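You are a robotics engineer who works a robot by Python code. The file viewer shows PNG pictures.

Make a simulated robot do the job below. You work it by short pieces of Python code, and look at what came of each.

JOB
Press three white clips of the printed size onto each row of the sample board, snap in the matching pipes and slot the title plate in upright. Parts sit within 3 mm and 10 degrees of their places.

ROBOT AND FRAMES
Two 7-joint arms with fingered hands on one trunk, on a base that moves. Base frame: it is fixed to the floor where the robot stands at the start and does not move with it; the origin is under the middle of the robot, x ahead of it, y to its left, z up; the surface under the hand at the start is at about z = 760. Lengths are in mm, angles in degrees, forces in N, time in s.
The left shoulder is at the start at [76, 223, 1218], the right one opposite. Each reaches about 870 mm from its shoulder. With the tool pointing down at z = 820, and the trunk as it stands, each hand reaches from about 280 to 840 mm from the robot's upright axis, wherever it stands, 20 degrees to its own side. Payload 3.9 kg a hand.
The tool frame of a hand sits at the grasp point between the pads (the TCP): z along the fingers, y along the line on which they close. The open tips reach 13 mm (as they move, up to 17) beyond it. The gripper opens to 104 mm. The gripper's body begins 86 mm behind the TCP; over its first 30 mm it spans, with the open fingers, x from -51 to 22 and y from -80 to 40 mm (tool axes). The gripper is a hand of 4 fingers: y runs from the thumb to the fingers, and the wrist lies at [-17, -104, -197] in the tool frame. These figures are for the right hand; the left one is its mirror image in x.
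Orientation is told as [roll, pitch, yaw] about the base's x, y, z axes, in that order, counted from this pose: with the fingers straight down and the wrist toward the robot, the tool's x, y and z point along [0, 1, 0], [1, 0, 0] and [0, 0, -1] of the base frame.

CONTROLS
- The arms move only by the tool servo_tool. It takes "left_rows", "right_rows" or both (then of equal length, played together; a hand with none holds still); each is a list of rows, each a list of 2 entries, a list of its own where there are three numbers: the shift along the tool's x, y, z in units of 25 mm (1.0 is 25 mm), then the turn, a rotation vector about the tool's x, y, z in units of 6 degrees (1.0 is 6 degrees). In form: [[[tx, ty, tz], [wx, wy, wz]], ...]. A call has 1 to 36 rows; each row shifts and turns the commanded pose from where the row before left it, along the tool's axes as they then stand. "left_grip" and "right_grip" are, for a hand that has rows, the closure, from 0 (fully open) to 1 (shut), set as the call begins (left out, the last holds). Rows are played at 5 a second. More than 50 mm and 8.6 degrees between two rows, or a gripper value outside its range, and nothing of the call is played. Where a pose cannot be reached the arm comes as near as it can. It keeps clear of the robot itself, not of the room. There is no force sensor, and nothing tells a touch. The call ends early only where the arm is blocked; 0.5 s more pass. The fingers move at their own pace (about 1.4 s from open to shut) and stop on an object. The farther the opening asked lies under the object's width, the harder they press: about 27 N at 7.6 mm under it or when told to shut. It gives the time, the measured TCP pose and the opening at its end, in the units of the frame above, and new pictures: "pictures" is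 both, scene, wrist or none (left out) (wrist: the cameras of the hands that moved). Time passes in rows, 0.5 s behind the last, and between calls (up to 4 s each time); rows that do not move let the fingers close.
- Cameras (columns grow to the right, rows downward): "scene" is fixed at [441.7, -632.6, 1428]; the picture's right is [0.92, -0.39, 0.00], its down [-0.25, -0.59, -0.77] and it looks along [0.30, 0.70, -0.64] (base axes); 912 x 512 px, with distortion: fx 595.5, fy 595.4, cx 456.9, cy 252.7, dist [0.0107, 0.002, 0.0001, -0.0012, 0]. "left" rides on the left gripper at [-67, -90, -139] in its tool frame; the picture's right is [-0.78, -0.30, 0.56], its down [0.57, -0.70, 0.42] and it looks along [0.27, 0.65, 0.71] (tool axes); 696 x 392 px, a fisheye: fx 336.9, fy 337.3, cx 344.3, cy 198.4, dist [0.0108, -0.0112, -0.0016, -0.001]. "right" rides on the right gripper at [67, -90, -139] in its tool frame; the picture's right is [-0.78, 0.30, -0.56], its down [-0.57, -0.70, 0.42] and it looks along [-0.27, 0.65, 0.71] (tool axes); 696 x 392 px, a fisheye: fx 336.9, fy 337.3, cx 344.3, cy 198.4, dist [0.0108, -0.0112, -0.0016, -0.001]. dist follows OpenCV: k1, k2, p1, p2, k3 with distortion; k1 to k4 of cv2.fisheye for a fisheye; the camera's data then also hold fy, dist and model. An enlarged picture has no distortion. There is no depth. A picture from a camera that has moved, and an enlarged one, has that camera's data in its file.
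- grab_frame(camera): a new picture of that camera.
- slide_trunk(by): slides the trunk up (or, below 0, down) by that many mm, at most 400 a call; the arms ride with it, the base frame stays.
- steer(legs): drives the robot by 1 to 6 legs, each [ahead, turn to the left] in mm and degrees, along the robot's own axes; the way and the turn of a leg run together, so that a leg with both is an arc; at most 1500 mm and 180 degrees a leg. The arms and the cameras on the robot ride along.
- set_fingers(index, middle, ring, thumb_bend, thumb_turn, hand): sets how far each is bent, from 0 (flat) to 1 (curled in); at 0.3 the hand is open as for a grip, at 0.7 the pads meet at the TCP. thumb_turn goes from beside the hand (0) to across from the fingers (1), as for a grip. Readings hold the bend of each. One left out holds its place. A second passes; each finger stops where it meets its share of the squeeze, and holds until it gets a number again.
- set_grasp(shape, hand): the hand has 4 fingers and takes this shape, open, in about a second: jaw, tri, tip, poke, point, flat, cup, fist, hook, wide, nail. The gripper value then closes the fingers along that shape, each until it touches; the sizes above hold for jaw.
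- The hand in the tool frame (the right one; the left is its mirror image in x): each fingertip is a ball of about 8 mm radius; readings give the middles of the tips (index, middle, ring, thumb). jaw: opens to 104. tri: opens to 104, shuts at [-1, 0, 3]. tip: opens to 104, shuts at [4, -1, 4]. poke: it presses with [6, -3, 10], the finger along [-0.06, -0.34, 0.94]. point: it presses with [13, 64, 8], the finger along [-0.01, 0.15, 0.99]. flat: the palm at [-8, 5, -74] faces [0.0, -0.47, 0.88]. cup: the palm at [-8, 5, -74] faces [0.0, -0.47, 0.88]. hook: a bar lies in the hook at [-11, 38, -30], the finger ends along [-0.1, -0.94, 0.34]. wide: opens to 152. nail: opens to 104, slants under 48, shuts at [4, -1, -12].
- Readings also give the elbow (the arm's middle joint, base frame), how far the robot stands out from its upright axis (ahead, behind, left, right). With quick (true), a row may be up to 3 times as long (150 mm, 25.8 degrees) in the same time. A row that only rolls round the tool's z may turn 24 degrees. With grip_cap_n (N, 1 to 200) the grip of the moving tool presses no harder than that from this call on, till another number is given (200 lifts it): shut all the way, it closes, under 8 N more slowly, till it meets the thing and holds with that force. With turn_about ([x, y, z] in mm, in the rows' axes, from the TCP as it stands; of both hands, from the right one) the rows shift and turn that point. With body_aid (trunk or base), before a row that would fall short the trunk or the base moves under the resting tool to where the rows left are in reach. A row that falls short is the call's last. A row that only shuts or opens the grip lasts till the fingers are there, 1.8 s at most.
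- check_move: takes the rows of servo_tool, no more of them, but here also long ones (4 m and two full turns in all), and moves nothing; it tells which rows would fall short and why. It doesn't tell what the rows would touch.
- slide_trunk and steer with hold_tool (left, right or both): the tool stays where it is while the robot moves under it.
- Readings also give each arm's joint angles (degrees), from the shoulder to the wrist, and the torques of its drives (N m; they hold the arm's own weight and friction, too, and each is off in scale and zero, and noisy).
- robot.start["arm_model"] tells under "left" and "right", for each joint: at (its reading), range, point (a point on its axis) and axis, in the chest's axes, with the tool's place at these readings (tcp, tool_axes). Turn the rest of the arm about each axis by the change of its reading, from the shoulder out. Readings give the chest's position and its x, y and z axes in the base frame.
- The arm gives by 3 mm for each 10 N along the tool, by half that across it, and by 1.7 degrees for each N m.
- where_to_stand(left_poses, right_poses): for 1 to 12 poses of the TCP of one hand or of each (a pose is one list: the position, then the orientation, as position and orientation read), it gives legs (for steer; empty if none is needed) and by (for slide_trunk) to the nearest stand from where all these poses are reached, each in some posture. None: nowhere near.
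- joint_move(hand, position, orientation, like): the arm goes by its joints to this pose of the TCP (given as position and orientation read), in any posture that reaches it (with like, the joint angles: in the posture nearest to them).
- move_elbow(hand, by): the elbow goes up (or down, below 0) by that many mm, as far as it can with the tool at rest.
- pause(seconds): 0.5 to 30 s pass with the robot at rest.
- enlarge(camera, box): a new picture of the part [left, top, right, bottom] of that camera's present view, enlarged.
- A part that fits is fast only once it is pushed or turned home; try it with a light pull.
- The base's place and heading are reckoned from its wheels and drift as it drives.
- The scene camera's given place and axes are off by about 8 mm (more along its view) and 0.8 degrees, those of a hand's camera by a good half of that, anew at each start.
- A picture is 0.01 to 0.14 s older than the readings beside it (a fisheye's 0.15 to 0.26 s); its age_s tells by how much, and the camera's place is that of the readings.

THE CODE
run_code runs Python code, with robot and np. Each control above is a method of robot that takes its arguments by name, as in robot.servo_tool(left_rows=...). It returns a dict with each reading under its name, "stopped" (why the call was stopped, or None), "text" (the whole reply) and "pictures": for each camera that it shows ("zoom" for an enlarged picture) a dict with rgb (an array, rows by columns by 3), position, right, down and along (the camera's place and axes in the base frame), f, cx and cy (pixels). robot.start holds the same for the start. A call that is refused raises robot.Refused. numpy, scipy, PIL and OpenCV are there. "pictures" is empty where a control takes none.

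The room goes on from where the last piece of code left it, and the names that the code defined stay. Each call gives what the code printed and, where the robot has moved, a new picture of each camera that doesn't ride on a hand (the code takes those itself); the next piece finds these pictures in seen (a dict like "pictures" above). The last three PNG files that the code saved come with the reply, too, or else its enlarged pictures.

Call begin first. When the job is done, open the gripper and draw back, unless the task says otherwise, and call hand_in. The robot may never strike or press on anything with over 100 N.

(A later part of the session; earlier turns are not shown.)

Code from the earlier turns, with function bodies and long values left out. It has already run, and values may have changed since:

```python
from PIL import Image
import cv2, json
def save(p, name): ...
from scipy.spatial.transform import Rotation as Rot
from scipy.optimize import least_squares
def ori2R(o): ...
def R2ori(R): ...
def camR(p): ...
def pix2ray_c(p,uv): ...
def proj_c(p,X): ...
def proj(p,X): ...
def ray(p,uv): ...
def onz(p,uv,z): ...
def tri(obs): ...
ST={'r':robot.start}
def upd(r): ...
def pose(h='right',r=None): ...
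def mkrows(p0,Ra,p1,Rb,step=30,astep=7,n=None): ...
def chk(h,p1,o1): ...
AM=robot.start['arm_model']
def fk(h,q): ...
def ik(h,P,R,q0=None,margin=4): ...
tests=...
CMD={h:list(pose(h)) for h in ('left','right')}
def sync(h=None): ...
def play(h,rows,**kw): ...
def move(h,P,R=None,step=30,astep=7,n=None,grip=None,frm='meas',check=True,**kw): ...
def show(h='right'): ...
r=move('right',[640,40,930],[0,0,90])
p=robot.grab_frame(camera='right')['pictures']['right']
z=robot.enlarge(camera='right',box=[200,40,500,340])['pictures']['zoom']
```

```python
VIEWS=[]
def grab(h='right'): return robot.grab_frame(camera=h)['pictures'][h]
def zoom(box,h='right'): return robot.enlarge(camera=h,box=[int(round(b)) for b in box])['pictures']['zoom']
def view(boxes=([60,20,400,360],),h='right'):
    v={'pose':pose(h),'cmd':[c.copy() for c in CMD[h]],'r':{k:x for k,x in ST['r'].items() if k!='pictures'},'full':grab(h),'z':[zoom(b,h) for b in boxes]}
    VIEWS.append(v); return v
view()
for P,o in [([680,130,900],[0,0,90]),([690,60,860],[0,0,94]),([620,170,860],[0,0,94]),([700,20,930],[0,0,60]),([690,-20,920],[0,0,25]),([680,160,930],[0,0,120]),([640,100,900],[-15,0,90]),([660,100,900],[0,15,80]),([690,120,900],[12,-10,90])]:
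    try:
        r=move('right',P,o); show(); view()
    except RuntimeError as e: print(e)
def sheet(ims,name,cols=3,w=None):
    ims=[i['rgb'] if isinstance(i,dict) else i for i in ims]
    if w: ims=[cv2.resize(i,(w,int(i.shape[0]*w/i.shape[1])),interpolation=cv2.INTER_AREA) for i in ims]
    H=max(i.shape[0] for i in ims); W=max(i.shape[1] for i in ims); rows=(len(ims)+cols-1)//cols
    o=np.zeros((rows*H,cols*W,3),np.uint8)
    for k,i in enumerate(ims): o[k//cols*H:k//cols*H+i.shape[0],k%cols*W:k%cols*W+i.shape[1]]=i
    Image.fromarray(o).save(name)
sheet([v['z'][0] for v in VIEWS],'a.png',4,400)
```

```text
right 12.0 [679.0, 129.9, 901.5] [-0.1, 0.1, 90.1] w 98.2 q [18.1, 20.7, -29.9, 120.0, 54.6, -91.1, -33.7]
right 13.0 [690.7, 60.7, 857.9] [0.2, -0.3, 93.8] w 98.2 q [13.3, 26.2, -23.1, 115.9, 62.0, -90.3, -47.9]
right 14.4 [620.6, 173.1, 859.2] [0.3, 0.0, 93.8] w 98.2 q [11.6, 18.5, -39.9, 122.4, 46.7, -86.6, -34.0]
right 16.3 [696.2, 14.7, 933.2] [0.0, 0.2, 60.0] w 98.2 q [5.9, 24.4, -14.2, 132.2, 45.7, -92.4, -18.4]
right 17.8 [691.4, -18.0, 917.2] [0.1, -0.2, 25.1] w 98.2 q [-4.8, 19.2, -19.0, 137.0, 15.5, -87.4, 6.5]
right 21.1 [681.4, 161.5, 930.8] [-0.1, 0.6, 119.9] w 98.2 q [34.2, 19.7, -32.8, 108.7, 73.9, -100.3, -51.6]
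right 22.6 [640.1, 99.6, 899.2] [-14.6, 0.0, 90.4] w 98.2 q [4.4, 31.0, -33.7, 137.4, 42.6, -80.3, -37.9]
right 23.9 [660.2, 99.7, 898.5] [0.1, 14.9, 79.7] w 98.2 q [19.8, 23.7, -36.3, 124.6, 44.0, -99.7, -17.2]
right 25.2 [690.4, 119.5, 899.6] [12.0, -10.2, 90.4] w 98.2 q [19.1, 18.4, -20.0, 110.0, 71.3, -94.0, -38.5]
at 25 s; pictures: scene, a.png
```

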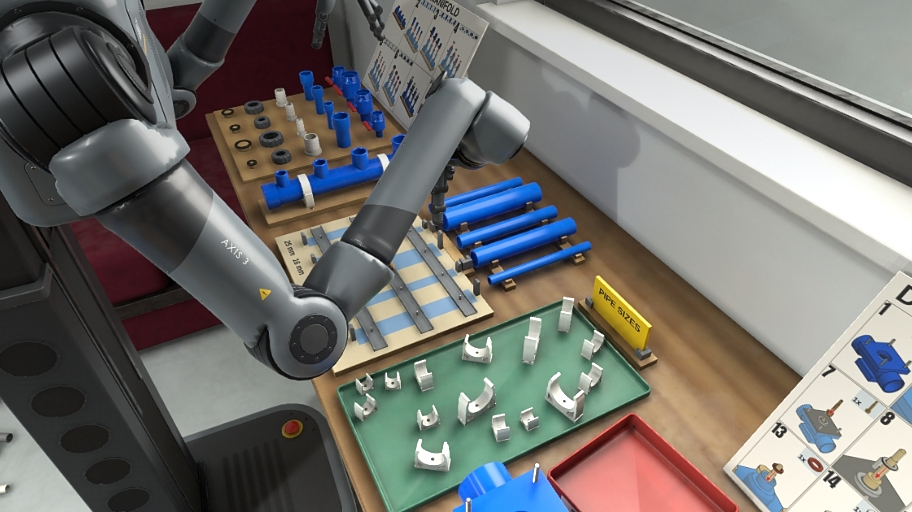

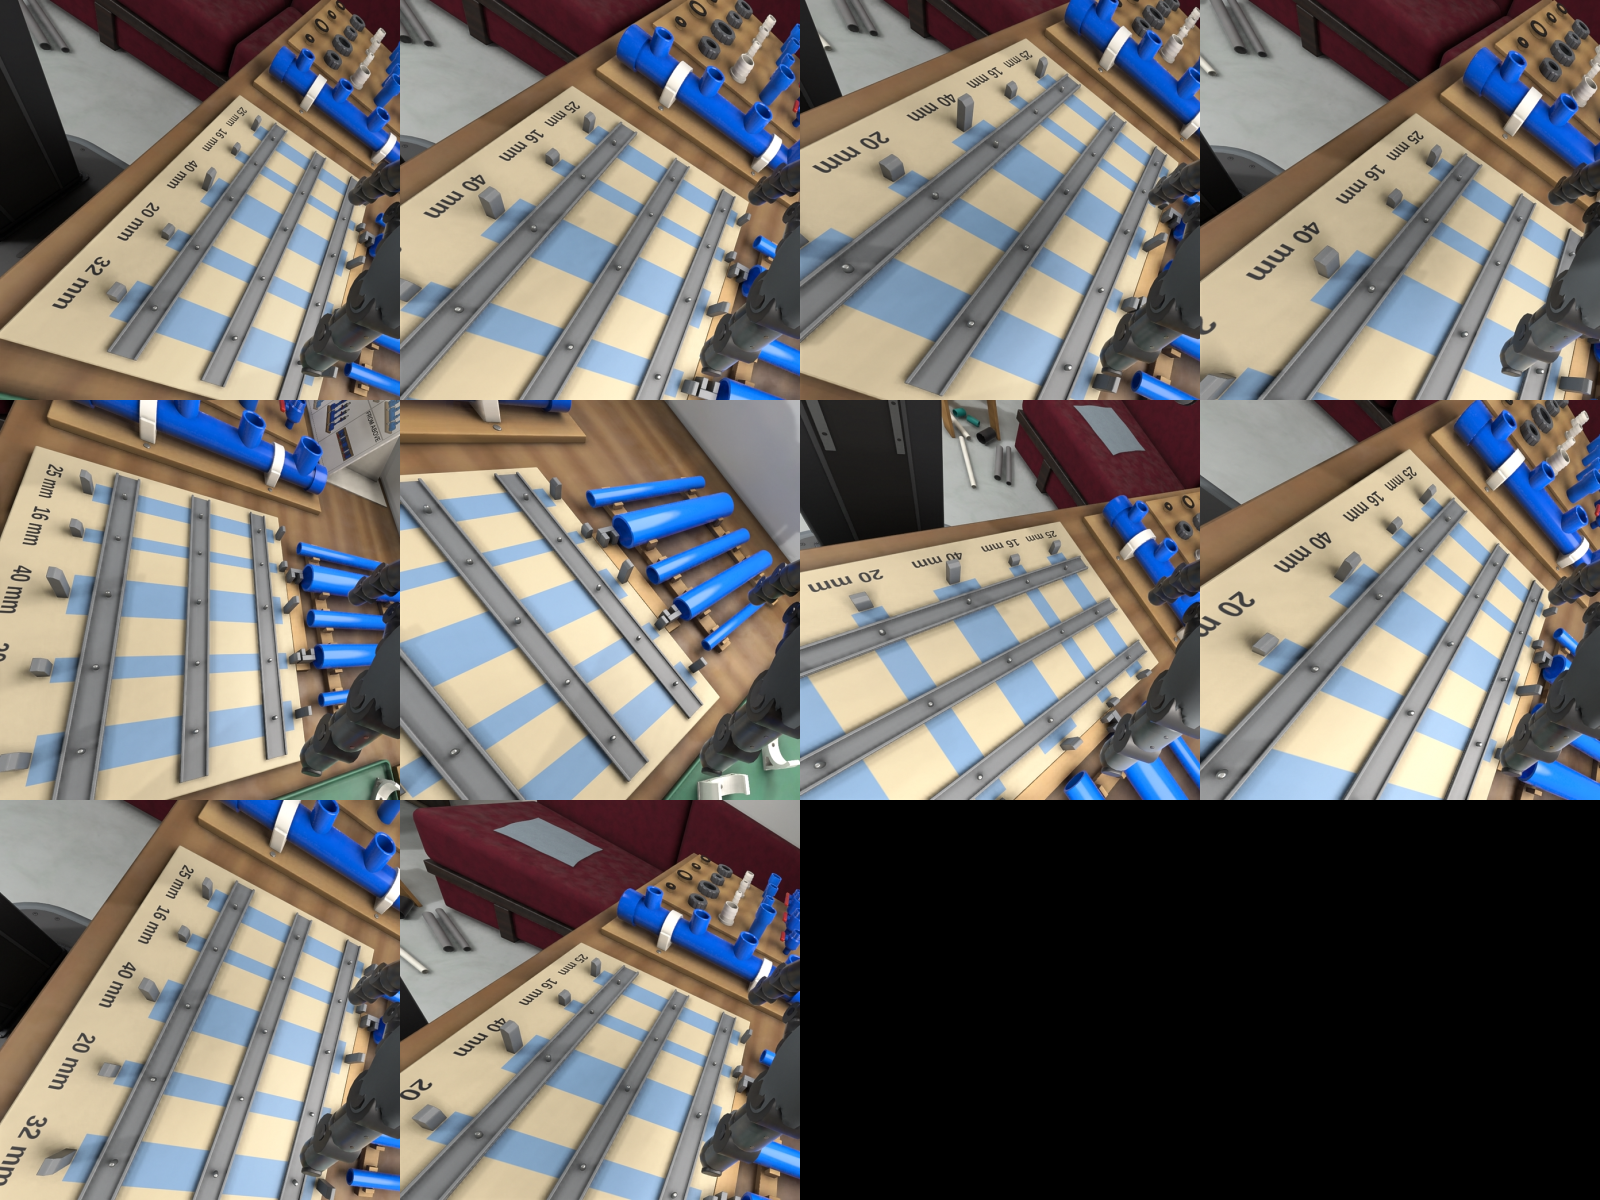

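```python
for i in range(3):
    upd(robot.pause(seconds=0.5)); show()
sync('right')
base=CMD['right'][0].copy()
for d in ([0,-100,0],[0,0,0],[-60,0,0],[0,0,0]):
    move('right',base+d,None,frm='cmd'); print('err',pose()[0]-CMD['right'][0])
    for i in range(3):
        upd(robot.pause(seconds=0.5)); print('   ',pose()[0]-CMD['right'][0], ST['r']['right_orientation'],ST['r']['chest position'])
```

```text
right 25.7 [690.1, 119.6, 899.8] [11.9, -10.1, 90.4] w 98.2 q [19.1, 18.4, -20.0, 110.1, 71.2, -94.0, -38.4]
right 26.2 [690.0, 119.5, 899.8] [11.9, -10.1, 90.2] w 98.2 q [19.1, 18.4, -20.0, 110.1, 71.2, -94.0, -38.4]
right 26.7 [690.0, 119.5, 899.9] [11.9, -10.1, 90.2] w 98.2 q [19.1, 18.4, -20.0, 110.1, 71.1, -94.0, -38.4]
err [-1.4  1.6  0.8]
    [-1.   1.9  0.6] [11.9, -10.0, 90.4] [239.1, 129.7, 1216.6]
    [-1.   2.1  0.7] [11.9, -10.0, 90.4] [239.1, 129.8, 1216.6]
    [0.6 2.3 1.3] [12.0, -10.1, 90.3] [239.1, 129.9, 1216.6]
err [1.1 2.7 0.7]
    [1.1 2.6 0.7] [12.0, -10.0, 90.3] [239.1, 129.9, 1216.6]
    [1.1 2.6 0.6] [12.0, -10.0, 90.3] [239.1, 129.9, 1216.6]
    [1.1 2.6 0.6] [12.0, -10.0, 90.3] [239.1, 129.9, 1216.6]
err [-0.3  2.5  3.2]
    [0.2 2.6 3.2] [11.9, -10.2, 90.3] [239.0, 129.9, 1216.3]
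    [0.6 2.8 2.6] [11.9, -10.1, 90.4] [239.1, 129.9, 1216.3]
    [0.5 2.8 2.5] [11.9, -10.0, 90.3] [239.1, 129.9, 1216.3]
err [0.2 1.5 2.8]
    [1.2 1.5 3.1] [11.9, -10.1, 90.3] [239.0, 130.0, 1216.3]
    [1.2 1.4 3.1] [11.9, -10.1, 90.3] [239.1, 130.0, 1216.3]
    [1.2 1.4 3. ] [11.9, -10.1, 90.3] [239.1, 130.0, 1216.3]
at 37 s; pictures: scene
```

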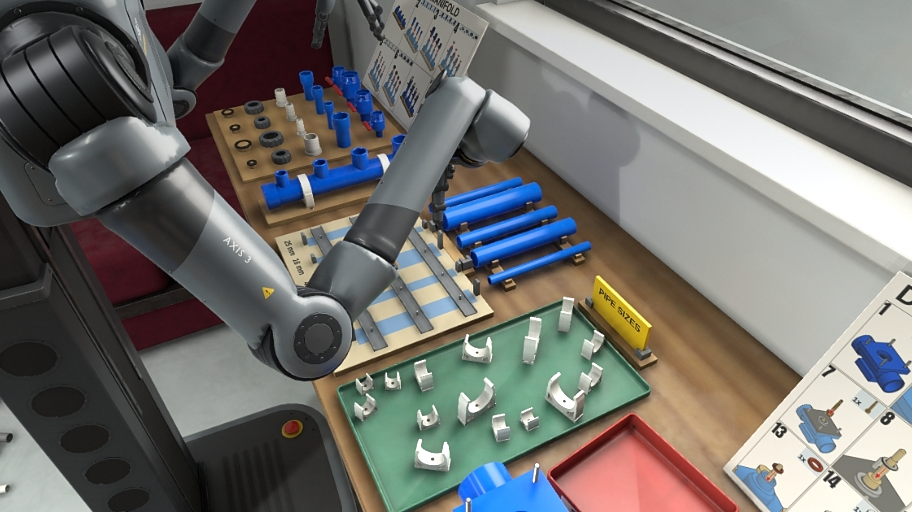

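```python
def ortho(p,x0,x1,y0,y1,z,res=0.4,T=None):
    # picture: up = +x, left = +y
    xs=np.arange(x1,x0,-res); ys=np.arange(y1,y0,-res)
    X,Y=np.meshgrid(xs,ys,indexing='ij'); P=np.c_[X.ravel(),Y.ravel(),np.full(X.size,z)]
    if T is not None: P=P@T[1].T+T[0]
    Pc=(P-p['position'])@camR(p); uv=proj_c(p,Pc); uv[Pc[:,2]<1]=-10
    uv=uv.reshape(X.shape+(2,)).astype(np.float32)
    return cv2.remap(p['rgb'],uv[...,0],uv[...,1],cv2.INTER_LINEAR)
sheet([ortho(VIEWS[i]['z'][0],470,790,-80,290,768,0.5) for i in (0,2,4,5)],'a.png',2)
z=zoom([230,150,330,250]); save(z,'b.png')
```

```text
at 37 s; pictures: a.png, b.png
```

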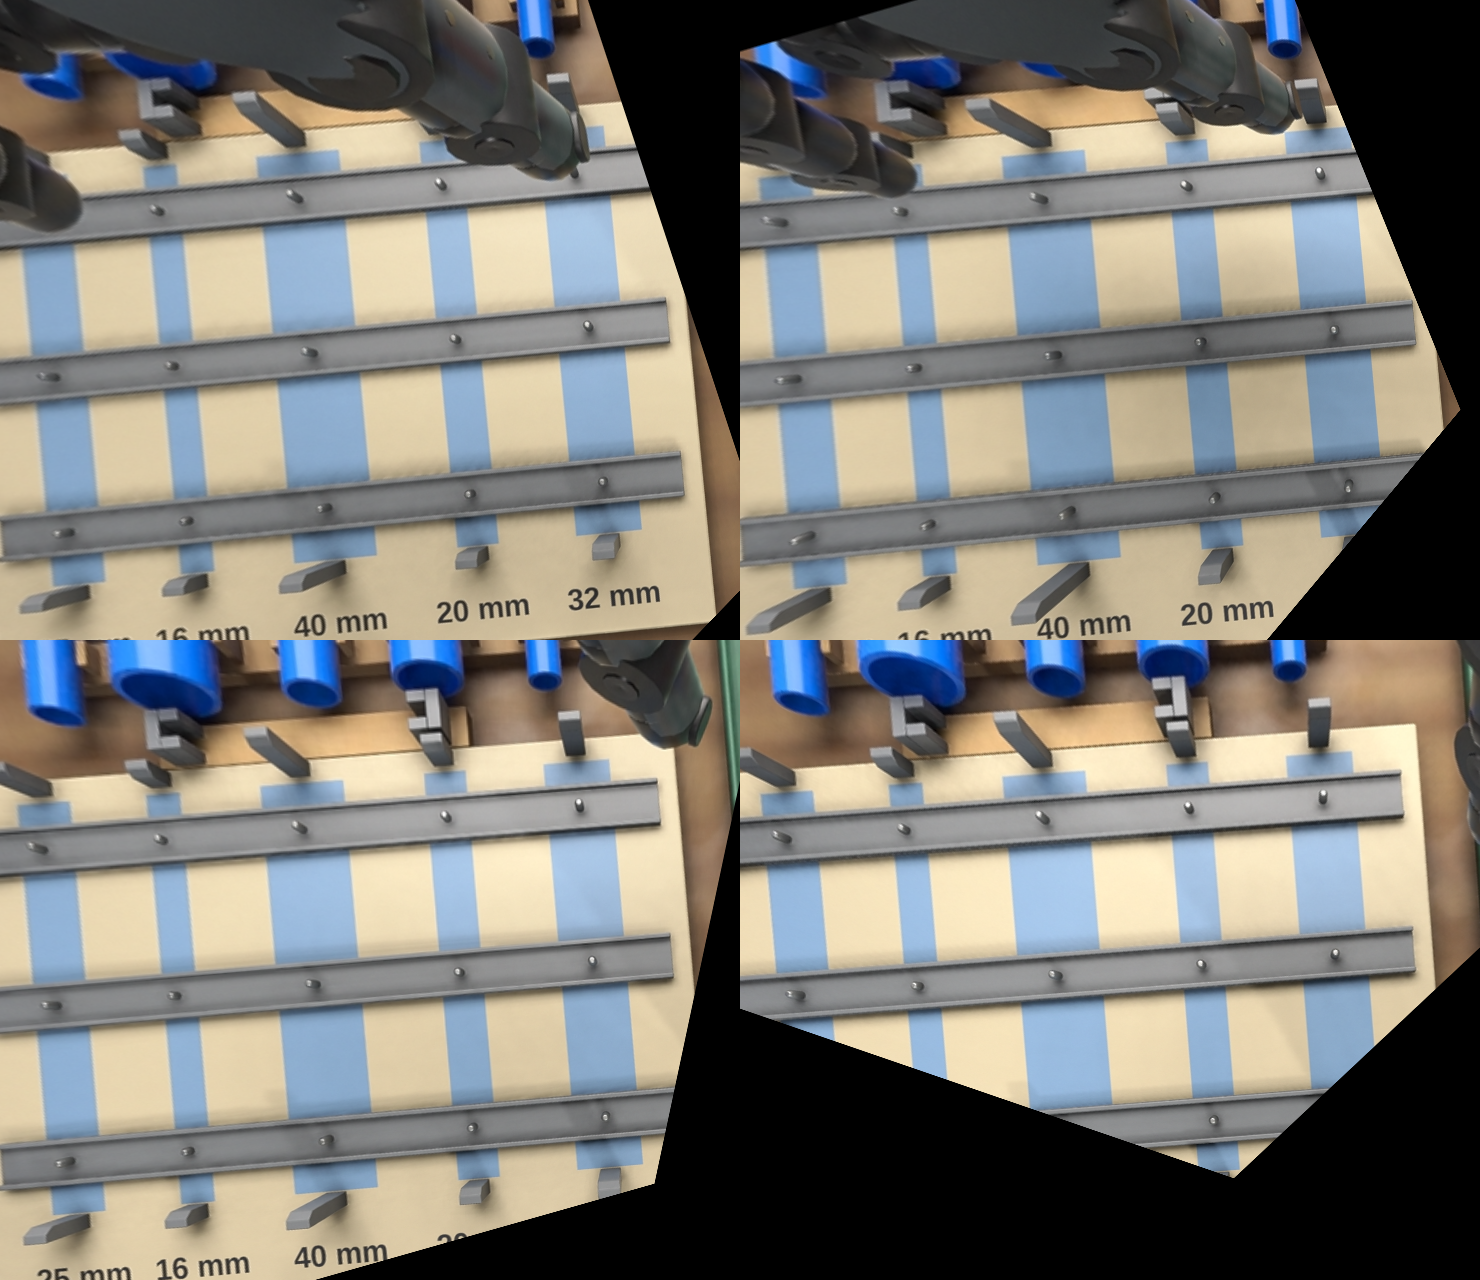

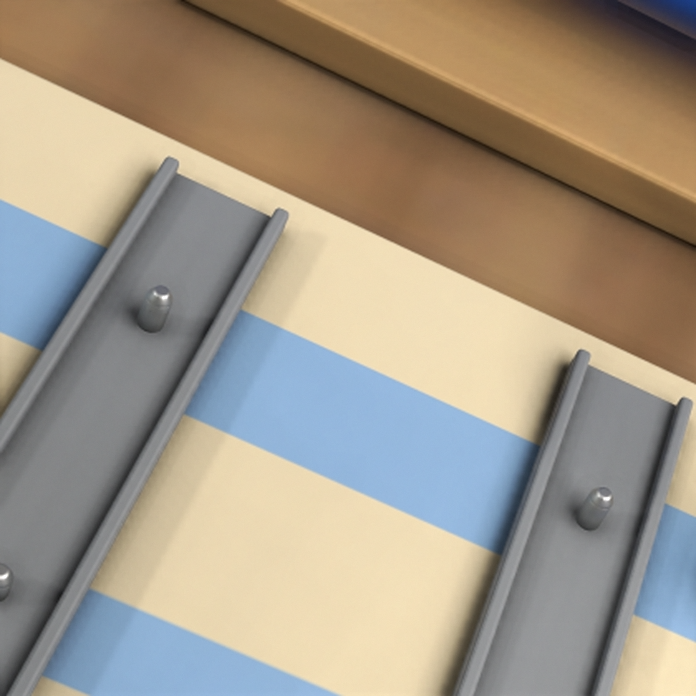

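```python
from scipy.ndimage import map_coordinates, gaussian_filter1d
def Tm(R,p):
    T=np.eye(4); T[:3,:3]=R; T[:3,3]=p; return T
def Tv(v): return Tm(Rot.from_rotvec(np.radians(v[3:6])).as_matrix(),v[:3])
def vT(T): return np.r_[T[:3,3],np.degrees(Rot.from_matrix(T[:3,:3]).as_rotvec())]
def Tinv(T): return Tm(T[:3,:3].T,-T[:3,:3].T@T[:3,3])
def app(T,P): return np.asarray(P,float)@T[:3,:3].T+T[:3,3]
def orth(R): return Rot.from_matrix(R).as_matrix()
def Tcam(p): return Tm(orth(camR(p)),p['position'])
def Ttool(h='right'): 
    p,R=pose(h); return Tm(R,p)
SIZES=[25,16,40,20,32]
BM=np.array([130,68.7,0,-71.7,-138.5, 25,16,40,20,32, -100,100, -78,0,78, 10.5,3.0])
def board_samples(m,ds=2.5):
    P=[];N=[];D=[];K=[];ID=[]
    def add(p,n,d,k): P.append(p);N.append(n);D.append(d);K.append(k)
    for i in range(5):
        for s in (1,-1):
            for x in list(np.arange(-62,-15,ds))+list(np.arange(17,64,ds))+[-97,-95,95,97]:
                add([x,m[i]+s*m[5+i]/2,0],[0,s,0],[1,0,0],0)
        for s,xx in ((-1,m[10]),(1,m[11])):
            for f in np.linspace(-1,1,int(SIZES[i]/1.5)):
                add([xx,m[i]+f*(SIZES[i]/2-2),0],[s,0,0],[0,1,0],0)
    for j in range(3):
        for s in (1,-1):
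            for y in np.arange(-165,150,ds*1.5):
                if any(abs(abs(y-BM0[i])-SIZES[i]/2)<4 for i in range(5)): continue
                k=1 if any(abs(y-BM0[i])<SIZES[i]/2 for i in range(5)) else 2
                add([m[12+j]+s*m[15],y,0],[s,0,0],[0,1,0],k)
    return np.array(P,float),np.array(N,float),np.array(D,float),np.array(K)
BM0=BM.copy()
def lift(P,N,K,m,Tbc):
    # far side of a rail: the outline is the top of the lip
    P=P.copy(); c=Tbc[:3,3]
    far=(K>0)&(((c-P)*N).sum(1)<0); P[far,2]=m[16]; return P
def sample(img,uv):
    return np.stack([map_coordinates(img[...,c],[uv[...,1],uv[...,0]],order=1,mode='constant',cval=0) for c in range(3)],-1)
def board_edges(p,Tbc,m,rad):
    P,N,D,K=board_samples(m); P=lift(P,N,K,m,Tbc); Tcb=Tinv(Tbc)
    ext=1.5; ts=np.arange(-rad-ext,rad+ext+1e-6,0.1)
    Q=P[:,None]+ts[None,:,None]*N[:,None]; Qc=app(Tcb,Q.reshape(-1,3))
    uv=proj_c(p,Qc); uv[Qc[:,2]<20]=-50; uv=uv.reshape(len(P),len(ts),2)
    c=sample(p['rgb'].astype(np.float32),uv); s=c.sum(-1); ch=(c[...,2]-c[...,0])/np.maximum(s,1)
    sg=np.where(K==1,1,-1)[:,None]
    g=gaussian_filter1d(ch*sg,3,axis=1,order=1); e=int(ext*10)
    idx=[];out=[]
    for i in range(len(P)):
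        j=e+np.argmax(g[i,e:-e]); 
        if j<=e or j>=len(ts)-e-1: continue
        if s[i,j-e:j+e+1].min()<150: continue
        a=ch[i,j-e:j-e+5].mean(); b=ch[i,j+e-4:j+e+1].mean()
        if K[i]==0: ok=(0.06<a<0.22) and (-0.16<b<-0.04)
        elif K[i]==1: ok=(-0.03<a<0.04) and (0.06<b<0.22)
        else: ok=(-0.03<a<0.04) and (-0.16<b<-0.045)
        if not ok: continue
        if K[i]>0 and s[i,j-e:j-e+5].mean()<200: continue
        # half level in the colour difference itself
        ca=c[i,j-e:j-e+5].mean(0); cb=c[i,j+e-4:j+e+1].mean(0); d=(c[i,j-e:j+e+1,2]-c[i,j-e:j+e+1,0]); da=ca[2]-ca[0]; db=cb[2]-cb[0]
        w=np.clip((d-da)/(db-da),0,1); cr=np.where((w[:-1]<0.5)&(w[1:]>=0.5))[0]
        if len(cr)!=1: continue
        k=cr[0]; t=ts[j-e+k]+0.1*(0.5-w[k])/(w[k+1]-w[k])
        idx.append(i); out.append(app(Tcb,P[i]+t*N[i]))
    if not idx: return np.zeros(0,int),np.zeros((0,3))
    out=np.array(out); return np.array(idx),out/np.linalg.norm(out,axis=1)[:,None]
def edge_res(Tbc,P,D,rays):
    c=Tbc[:3,3]; n=np.cross(P-c,D); n/=np.linalg.norm(n,axis=1)[:,None]
    return ((rays@Tbc[:3,:3].T)*n).sum(1)*1000   # mrad
def fit_board(pics,Tbc,m=None,rads=(5,2.5,1.2,1.0),prior=None):
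    m=BM if m is None else m
    P0,N,D,K=board_samples(m); T0=Tbc.copy()
    for rad in rads:
        ob=[board_edges(p,Tbc,m,rad) for p in pics]; idx=np.concatenate([o[0] for o in ob]); rays=np.vstack([o[1] for o in ob])
        P=lift(P0,N,K,m,Tbc); W=np.where(K[idx]>0,0.5,1)
        pr=np.array([.2,.2,.2,1,1,1]) if prior is None else prior
        f=lambda v: np.r_[W*edge_res(Tbc@Tv(v),P[idx],D[idx],rays),pr*vT(Tinv(T0)@Tbc@Tv(v))]
        s=least_squares(f,np.zeros(6),loss='soft_l1',f_scale=0.5); Tbc=Tbc@Tv(s.x)
    return Tbc,idx,rays,np.median(abs(s.fun[:-6]))
TB=Tm(Rot.from_euler('z',4.7,degrees=True).as_matrix(),[616.5,131.5,768])
for v in VIEWS:
    p=v['z'][0]; v['Tbc'],v['idx'],v['rays'],e=fit_board([p],Tinv(TB)@Tcam(p),rads=(7,4,2.5,1.5))
    print(len(v['idx']),round(e,2),vT(Tcam(p)@Tinv(v['Tbc'])))
```

```text
674 0.87 [613.9  133.05 767.09   0.36  -0.13   5.39]
632 1.11 [613.94 128.18 768.24  -0.78  -0.59   4.82]
710 0.84 [613.63 130.05 768.34   0.34   0.12   5.21]
373 1.42 [615.86 129.44 770.1   -1.05   0.37   5.16]
797 1.05 [618.13 131.29 767.71   0.12  -0.93   4.56]
581 0.72 [623.3  130.83 766.89   0.19  -0.93   4.29]
603 1.01 [610.46 128.69 768.67  -1.42   0.12   5.29]
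676 1.36 [618.7  131.61 765.25   0.05  -0.59   5.21]
774 1.31 [614.89 129.5  765.2   -0.27  -0.26   4.65]
524 1.01 [614.41 132.83 771.    -0.02  -0.06   5.18]
at 37 s; pictures: none, as the robot has not moved
```

```python
def BA(views,BM,TB,dX):
    n=len(views); P0,N,D,K=board_samples(BM)
    # linear dependence of the samples on the model
    J=[]
    for k in range(len(BM)):
        m=BM.copy(); m[k]+=1e-3; J.append((board_samples(m)[0]-P0)/1e-3)
    J=np.array(J)
    def f(x,split=False):
        dm=x[:len(BM)]; m=BM+dm; o=len(BM); Tb=TB@Tv(x[o:o+6]); X=dX@Tv(x[o+6:o+12]); o+=12
        Pm=P0+np.tensordot(dm,J,1); res=[]; pe=[]
        for i,v in enumerate(views):
            Tbc=v['Tbc']@Tv(x[o+6*i:o+6*i+6]); P=lift(Pm,N,K,m,Tbc); idx=v['idx']
            res.append(np.where(K[idx]>0,0.5,1)*edge_res(Tbc,P[idx],D[idx],v['rays']))
            Tt=Tm(v['pose'][1],v['pose'][0]); Ttc=Tinv(Tt)@Tcam(v['z'][0])
            Tt2=Tb@Tbc@Tinv(X)@Tinv(Ttc); e=vT(Tinv(Tt)@Tt2); pe.append(e)
        pe=np.array(pe)
        if split: return res,pe,m,Tb,X
        return np.r_[np.concatenate(res),(pe*np.array([1,1,1,6,6,6])*0.7).ravel(),100*m[2],100*m[13],0.1*dm]
    s=least_squares(f,np.zeros(len(BM)+12+6*n),loss='soft_l1',f_scale=0.7,max_nfev=25)
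    res,pe,m,Tb,X=f(s.x,True)
    for i,v in enumerate(views): v['Tbc']=v['Tbc']@Tv(s.x[len(BM)+12+6*i:len(BM)+18+6*i])
    return res,pe,m,Tb,X
dX=np.eye(4)
for it in range(3):
    res,pe,BM,TB,dX=BA(VIEWS,BM,TB,dX)
    for v in VIEWS: v['idx'],v['rays']=board_edges(v['z'][0],v['Tbc'],BM,2.5 if it==0 else 1.2)
    print(BM,vT(TB),vT(dX),[round(float(np.median(abs(r))),2) for r in res])
print(pe)
```

```text
[ 127.74   68.84   -0.    -71.35 -137.32   25.66   16.48   41.22   20.72   33.04 -102.9   100.91  -77.23    0.     77.31   11.27    3.5 ] [616.86 129.63 767.62   0.17  -0.27   5.03] [ 0.03 -1.04 -0.29 -0.53  0.2  -0.32] [0.13, 0.09, 0.13, 0.14, 0.09, 0.09, 0.14, 0.13, 0.08, 0.12]
[ 125.53   67.69    0.    -70.21 -135.13   25.19   16.2    40.55   20.4    32.54 -101.7    99.38  -75.91    0.     76.03   11.09    3.77] [616.34 122.99 777.17  -0.07  -0.07   4.27] [ 2.16 -2.15 -6.31 -1.19  0.2   0.25] [0.15, 0.09, 0.12, 0.14, 0.1, 0.09, 0.09, 0.13, 0.08, 0.1]
[ 125.39   67.62   -0.    -70.13 -134.98   25.17   16.19   40.51   20.38   32.5  -101.59   99.27  -75.83    0.     75.94   11.08    3.76] [616.31 122.9  777.3   -0.07  -0.07   4.26] [ 2.07 -2.15 -6.16 -1.2   0.2   0.25] [0.14, 0.09, 0.12, 0.14, 0.09, 0.08, 0.1, 0.13, 0.07, 0.09]
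[[ 0.27 -0.26 -0.11 -0.09  0.    0.27]
 [-0.94  1.93 -0.02  0.06  0.13 -0.04]
 [ 0.02  0.82 -0.51 -0.02  0.01  0.06]
 [-0.19 -0.05  1.05  0.05  0.08 -0.1 ]
 [ 1.19  0.81  0.1  -0.   -0.08 -0.4 ]
 [-0.74 -0.27  0.85  0.02  0.12 -0.8 ]
 [-0.93 -1.31  0.31 -0.04  0.13  0.19]
 [ 1.26 -0.39 -1.66  0.   -0.05  0.11]
 [-0.76 -0.32  0.54 -0.33 -0.14 -0.21]
 [ 2.81 -0.1  -1.31  0.92 -0.47  0.53]]
at 37 s; pictures: none, as the robot has not moved
```

```python
OLD=VIEWS; VIEWS=[]
sync('right')
for P,o in [([690,120,900],[0,0,90]),([690,60,840],[0,0,94]),([610,170,840],[0,0,94]),([640,40,960],[0,0,94]),([700,20,930],[0,0,60]),([690,-20,900],[0,0,25]),([660,20,860],[0,0,0]),([640,20,860],[0,0,70]),([680,160,930],[0,0,125]),([620,100,880],[-22,0,90]),([660,100,880],[0,20,80]),([700,120,880],[18,-15,90]),([660,120,860],[0,-22,90]),([660,100,860],[20,10,80])]:
    try:
        r=move('right',P,o,frm='cmd'); upd(robot.pause(seconds=1.5)); print(pose()[0]-CMD['right'][0],np.array(ST['r']['right_orientation'])-o); view()
    except RuntimeError as e: print(e)
for v in VIEWS:
    p=v['z'][0]; v['Tbc'],v['idx'],v['rays'],e=fit_board([p],Tinv(TB)@Tcam(p)@dX,rads=(7,4,2.5,1.5,1.2))
    print(len(v['idx']),round(e,2),vT(Tcam(p)@dX@Tinv(v['Tbc'])))
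```

```text
[-2.1 -0.5 -1.7] [-0.1 -0.4 -0.1]
[-1.5 -2.3 -1.6] [ 0.  -0.2 -0.1]
[-2.5  1.8 -1.9] [ 0.  -0.2  0. ]
[-0.8  1.2 -1.5] [ 0.  -0.2  0. ]
[-0.4  0.1 -0.6] [-0.3 -0.1 -0.2]
[-1.4 -1.1 -2.4] [-0.1 -0.1 -0.2]
[-1.9 -2.2 -2.1] [0.1 0.  0. ]
[-2.1 -1.2 -1.1] [-0.2 -0.4 -0.3]
[-2.3 -0.4  2.4] [-0.1  0.1  0. ]
[-1.  -0.1 -0.9] [ 0.   0.1 -0.1]
[-1.2 -0.3 -1.2] [ 0.  -0.2 -0.1]
[-1.3 -1.  -1.5] [-0.3 -0.2  0.1]
[-2.6  0.3 -3.4] [-0.1  0.1 -0.1]
[-0.5 -1.3 -1.2] [ 0.   0.  -0.1]
750 0.09 [616.48 122.97 776.92  -0.08  -0.17   4.16]
774 0.12 [616.11 123.28 777.73  -0.06  -0.18   4.25]
404 0.17 [616.66 121.07 777.52  -0.18  -0.07   4.15]
755 0.15 [617.21 124.08 775.79  -0.05   0.01   4.26]
897 0.09 [615.71 123.66 776.74  -0.12  -0.05   4.32]
664 0.08 [614.58 122.42 774.63  -0.15   0.09   4.27]
519 0.11 [613.73 123.35 777.25  -0.14   0.07   4.25]
712 0.14 [616.78 122.58 778.4   -0.09  -0.07   4.23]
770 0.09 [617.23 123.9  776.64  -0.02  -0.27   4.2 ]
645 0.13 [614.28 123.03 777.87   0.13  -0.02   4.3 ]
856 0.09 [616.52 124.81 777.49  -0.24  -0.29   4.28]
591 0.1 [616.94 121.27 775.94  -0.29  -0.     4.14]
518 0.11 [616.54 120.03 776.07  -0.19   0.14   4.22]
638 0.09 [618.17 123.35 777.62  -0.26  -0.21   4.41]
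at 79 s; pictures: scene, 159_zoom.png, 164_zoom.png, 169_zoom.png
```

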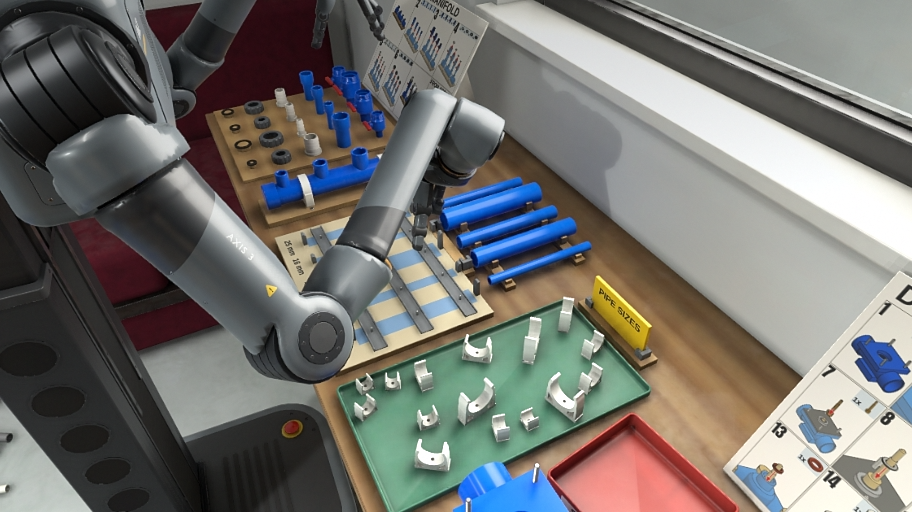

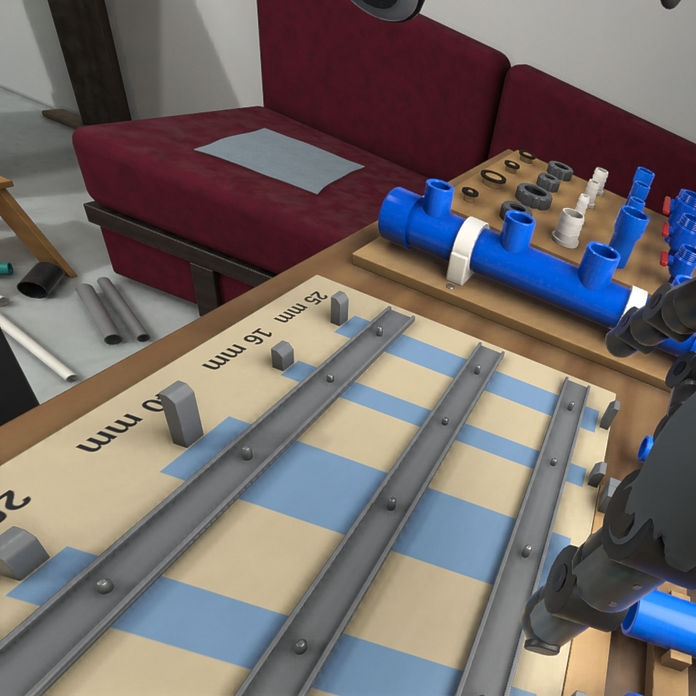

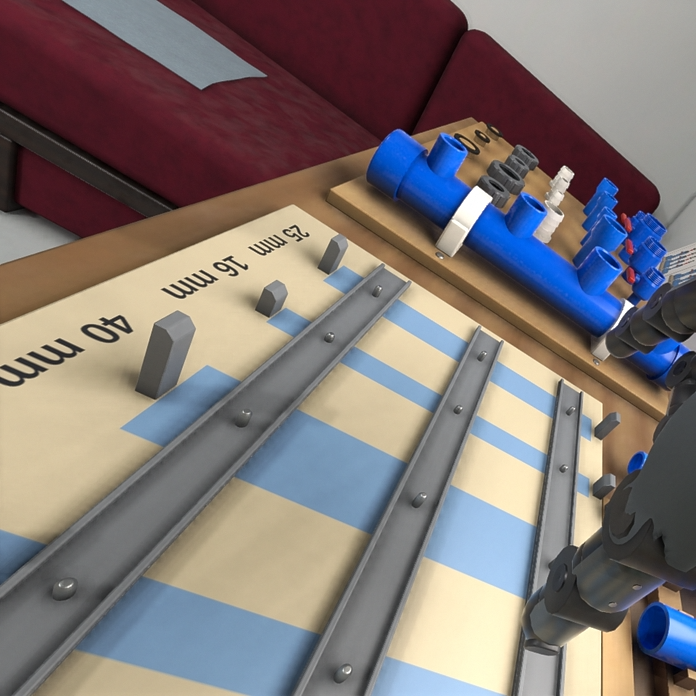

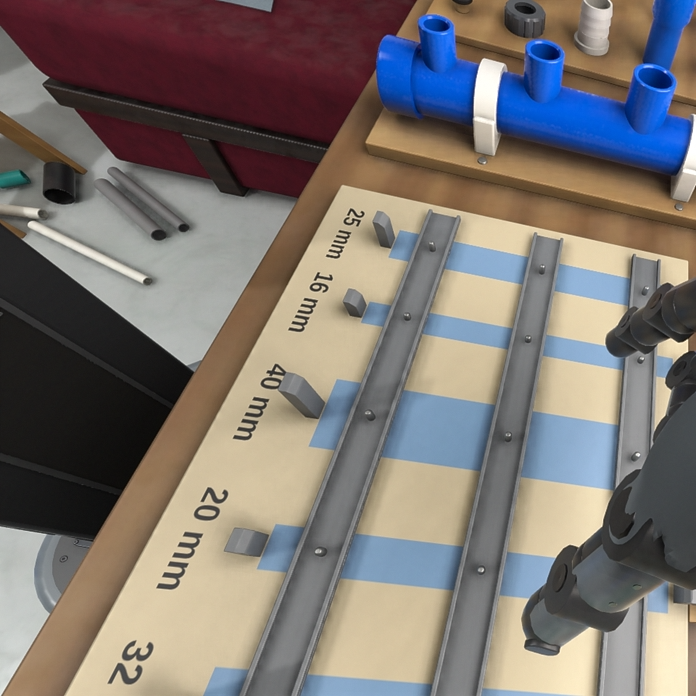

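```python
for it in range(3):
    res,pe,BM,TB,dX=BA(VIEWS,BM,TB,dX)
    for v in VIEWS: v['idx'],v['rays']=board_edges(v['z'][0],v['Tbc'],BM,1.2)
    print(BM,vT(TB),vT(dX),[round(float(np.median(abs(r))),2) for r in res])
print(pe, pe.std(0))
v=VIEWS[0]; TTC=Tinv(Tm(v['pose'][1],v['pose'][0]))@Tcam(v['z'][0])
for v in VIEWS[:6]: print(vT(Tinv(TTC)@Tinv(Tm(v['pose'][1],v['pose'][0]))@Tcam(v['z'][0])))
print('vision minus command')
for v in VIEWS:
    Tt=TB@v['Tbc']@Tinv(dX)@Tinv(TTC); print(Tt[:3,3]-v['cmd'][0], np.degrees(Rot.from_matrix(Tt[:3,:3]@v['cmd'][1].T).as_rotvec()))
```

```text
[ 123.95   66.84   -0.    -69.34 -133.45   24.9    16.     40.05   20.15   32.13 -100.44   98.15  -74.92   -0.     75.01   10.93    4.01] [614.77 123.88 772.31  -0.01  -0.     4.78] [-1.71 -0.03  0.64 -0.79 -0.06 -0.04] [0.09, 0.11, 0.15, 0.15, 0.09, 0.08, 0.11, 0.14, 0.09, 0.12, 0.09, 0.09, 0.1, 0.08]
[ 123.89   66.81   -0.    -69.31 -133.39   24.89   16.     40.03   20.14   32.12 -100.4    98.1   -74.89    0.     74.97   10.93    4.02] [614.76 123.85 772.34  -0.01  -0.     4.78] [-1.74 -0.02  0.72 -0.8  -0.06 -0.04] [0.09, 0.1, 0.14, 0.16, 0.09, 0.08, 0.12, 0.14, 0.09, 0.12, 0.09, 0.1, 0.09, 0.07]
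[ 123.89   66.81    0.    -69.31 -133.39   24.89   16.     40.03   20.14   32.12 -100.39   98.1   -74.89    0.     74.97   10.93    4.02] [614.76 123.85 772.34  -0.01  -0.01   4.78] [-1.74 -0.02  0.73 -0.8  -0.06 -0.04] [0.09, 0.1, 0.14, 0.15, 0.09, 0.08, 0.12, 0.14, 0.09, 0.12, 0.08, 0.1, 0.1, 0.08]
[[ 0.3  -0.08  0.03  0.02  0.06 -0.07]
 [-0.62  0.42  0.16  0.04  0.06  0.02]
 [ 0.19  0.44 -0.48 -0.08 -0.04 -0.08]
 [ 0.   -0.65 -0.58  0.06 -0.12  0.03]
 [-0.12 -0.52  0.25  0.02 -0.02  0.09]
 [ 1.09  0.26 -2.23 -0.04 -0.02  0.04]
 [ 0.06 -0.2  -0.16  0.03  0.01  0.02]
 [ 0.12  0.41  0.93  0.05 -0.02 -0.  ]
 [ 0.43  0.2   0.18 -0.05  0.08 -0.02]
 [-0.05 -0.19  0.22  0.05 -0.1   0.04]
 [-0.54 -0.22  0.37 -0.07  0.02 -0.03]
 [-0.55  0.03 -0.08  0.    0.04 -0.11]
 [ 0.55  0.39 -0.52 -0.08 -0.03 -0.02]
 [-0.76 -0.37  1.    0.04  0.06  0.1 ]] [0.49 0.36 0.75 0.05 0.06 0.06]
[ 0.  0.  0.  0.  0. -0.]
[-1.47 -1.76  0.23  0.08  0.01 -0.07]
[-0.54  0.07 -1.13 -0.08 -0.01  0.08]
[-1.72 -0.93  1.64  0.09  0.01  0.07]
[-0.82 -0.59 -0.11  0.2  -0.16  0.02]
[-2.01  0.25  1.74  0.02 -0.14  0.03]
vision minus command
[-2.4  -0.58 -1.73] [ 0.38 -0.05 -0.03]
[-3.15 -0.81 -1.87] [ 0.21  0.05 -0.03]
[-3.24  1.02 -1.06] [ 0.23  0.01 -0.02]
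[-2.42  1.87 -2.59] [ 0.24 -0.04 -0.04]
[-1.8   0.85 -1.09] [ 0.06 -0.2  -0.12]
[-1.92  1.32 -2.87] [ 0.04 -0.08 -0.19]
[-1.68  1.28 -2.46] [ 0.18 -0.11  0.1 ]
[-1.76 -0.24 -1.8 ] [ 0.26 -0.27 -0.27]
[-2.1  -0.55  1.22] [0.02 0.06 0.04]
[-0.86  0.49 -1.44] [-0.06 -0.02 -0.06]
[-2.4  -0.27 -1.05] [ 0.24  0.07 -0.06]
[-2.05 -0.53 -2.02] [ 0.21 -0.21  0.13]
[-2.34  0.39 -3.  ] [-0.03 -0.07  0.08]
[-1.47 -0.9  -1.2 ] [ 0.06  0.07 -0.  ]
at 79 s; pictures: none, as the robot has not moved
```

```python
allT=[Tinv(Tm(v['pose'][1],v['pose'][0]))@Tcam(v['z'][0]) for v in VIEWS+OLD]
TTC=TTC@Tv(np.mean([vT(Tinv(TTC)@t) for t in allT],0)); print(TTC)
XC=TTC@dX
def fixed(p,T=None):
    q=dict(p); T=Tcam(p)@dX if T is None else T
    q['position']=T[:3,3]; q['right'],q['down'],q['along']=T[:3,0],T[:3,1],T[:3,2]; return q
def go(P,o=None,wait=1.0,h='right',**kw):
    r=move(h,P,o,frm='cmd',**kw)
    if wait: upd(robot.pause(seconds=wait))
    return r
TV=[]
go([660,0,930],[0,0,70],wait=0)
for P,o in [([660,-170,930],[20,10,70]),([820,-170,930],[20,10,70]),([700,-230,930],[0,0,10])]:
    go(P,o); v=view(boxes=([60,40,380,360],)); TV.append(v)
sheet([v['z'][0] for v in TV],'a.png',3)
sheet([ortho(fixed(v['z'][0]),480,930,-330,-40,763,0.5) for v in TV],'b.png',3)
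```

```text
[[  -0.78   -0.57   -0.26   66.79]
 [   0.3    -0.7     0.65  -89.07]
 [  -0.56    0.42    0.71 -140.81]
 [   0.      0.      0.      1.  ]]
at 89 s; pictures: scene, b.png
```

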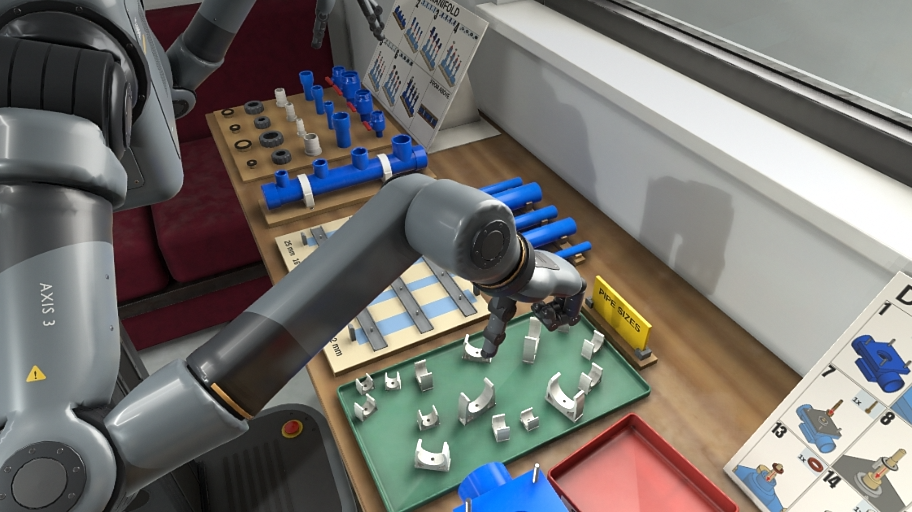

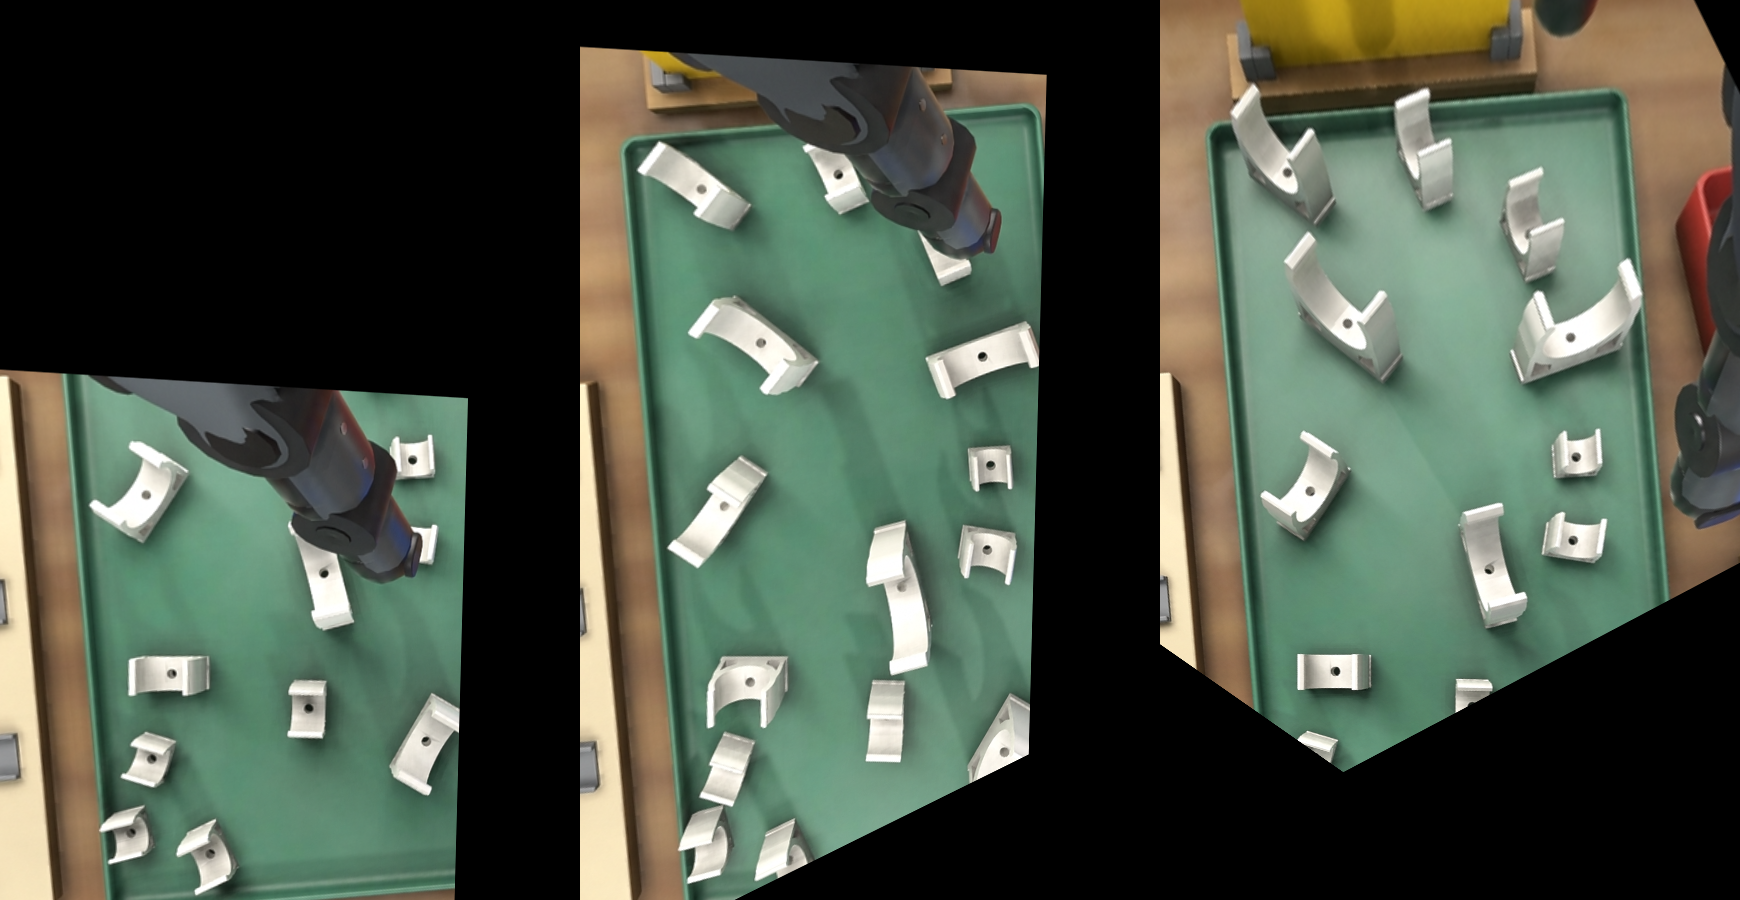

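```python
def szoom(box): return robot.enlarge(camera='scene',box=[int(round(b)) for b in box])['pictures']['zoom']
go([760,-330,1000],[0,0,60])
sz=szoom([270,190,510,380])
T0=Tinv(TB)@Tcam(sz)
# first guess from the board corners
Pb=np.array([[BM[12+j],BM[i],4] for i,j in [(4,0),(4,1),(4,2),(3,0),(3,1),(3,2),(2,0),(2,2),(1,2),(0,2)]])
uv=np.array([[397,376],[511,335],[618,294],[361,310],[471,272],[574,237],[325,243],[530,176],[492,127],[463,85]],float)
zz={'f':1492.8,'cx':610.5,'cy':182.1}
s=least_squares(lambda v: np.r_[(proj_c(zz,app(Tinv(T0@Tv(v)),Pb))-uv).ravel(),0.05*v[:3]],np.zeros(6)); print(s.x,s.fun)
Tsb,idx,rays,e=fit_board([sz],T0@Tv(s.x),rads=(3,2,1.5),prior=np.array([.02,.02,.02,.1,.1,.1])); print(len(idx),e,vT(Tinv(T0)@Tsb))
TS=TB@Tsb
def sfix(p): return fixed(p,TS)
a=szoom([400,420,470,490]); b=szoom([450,370,520,440]); c=szoom([535,360,605,430]); d=szoom([345,365,415,425])
sheet([a,b,c,d],'a.png',2)
```

```text
[  2.44  -4.96 -10.12   0.41  -0.96  -0.07] [ 0.04 -0.24 -0.3  -0.58  0.3   1.28 -0.13 -0.61 -0.68 -0.3   0.19 -1.08  0.39  1.25  0.7   1.38  0.38 -1.19 -0.88  0.09  0.12 -0.25 -0.51]
409 0.04369750331550959 [ 4.32 -3.25 -8.35  0.5  -1.07 -0.04]
at 92 s; pictures: scene, a.png
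```

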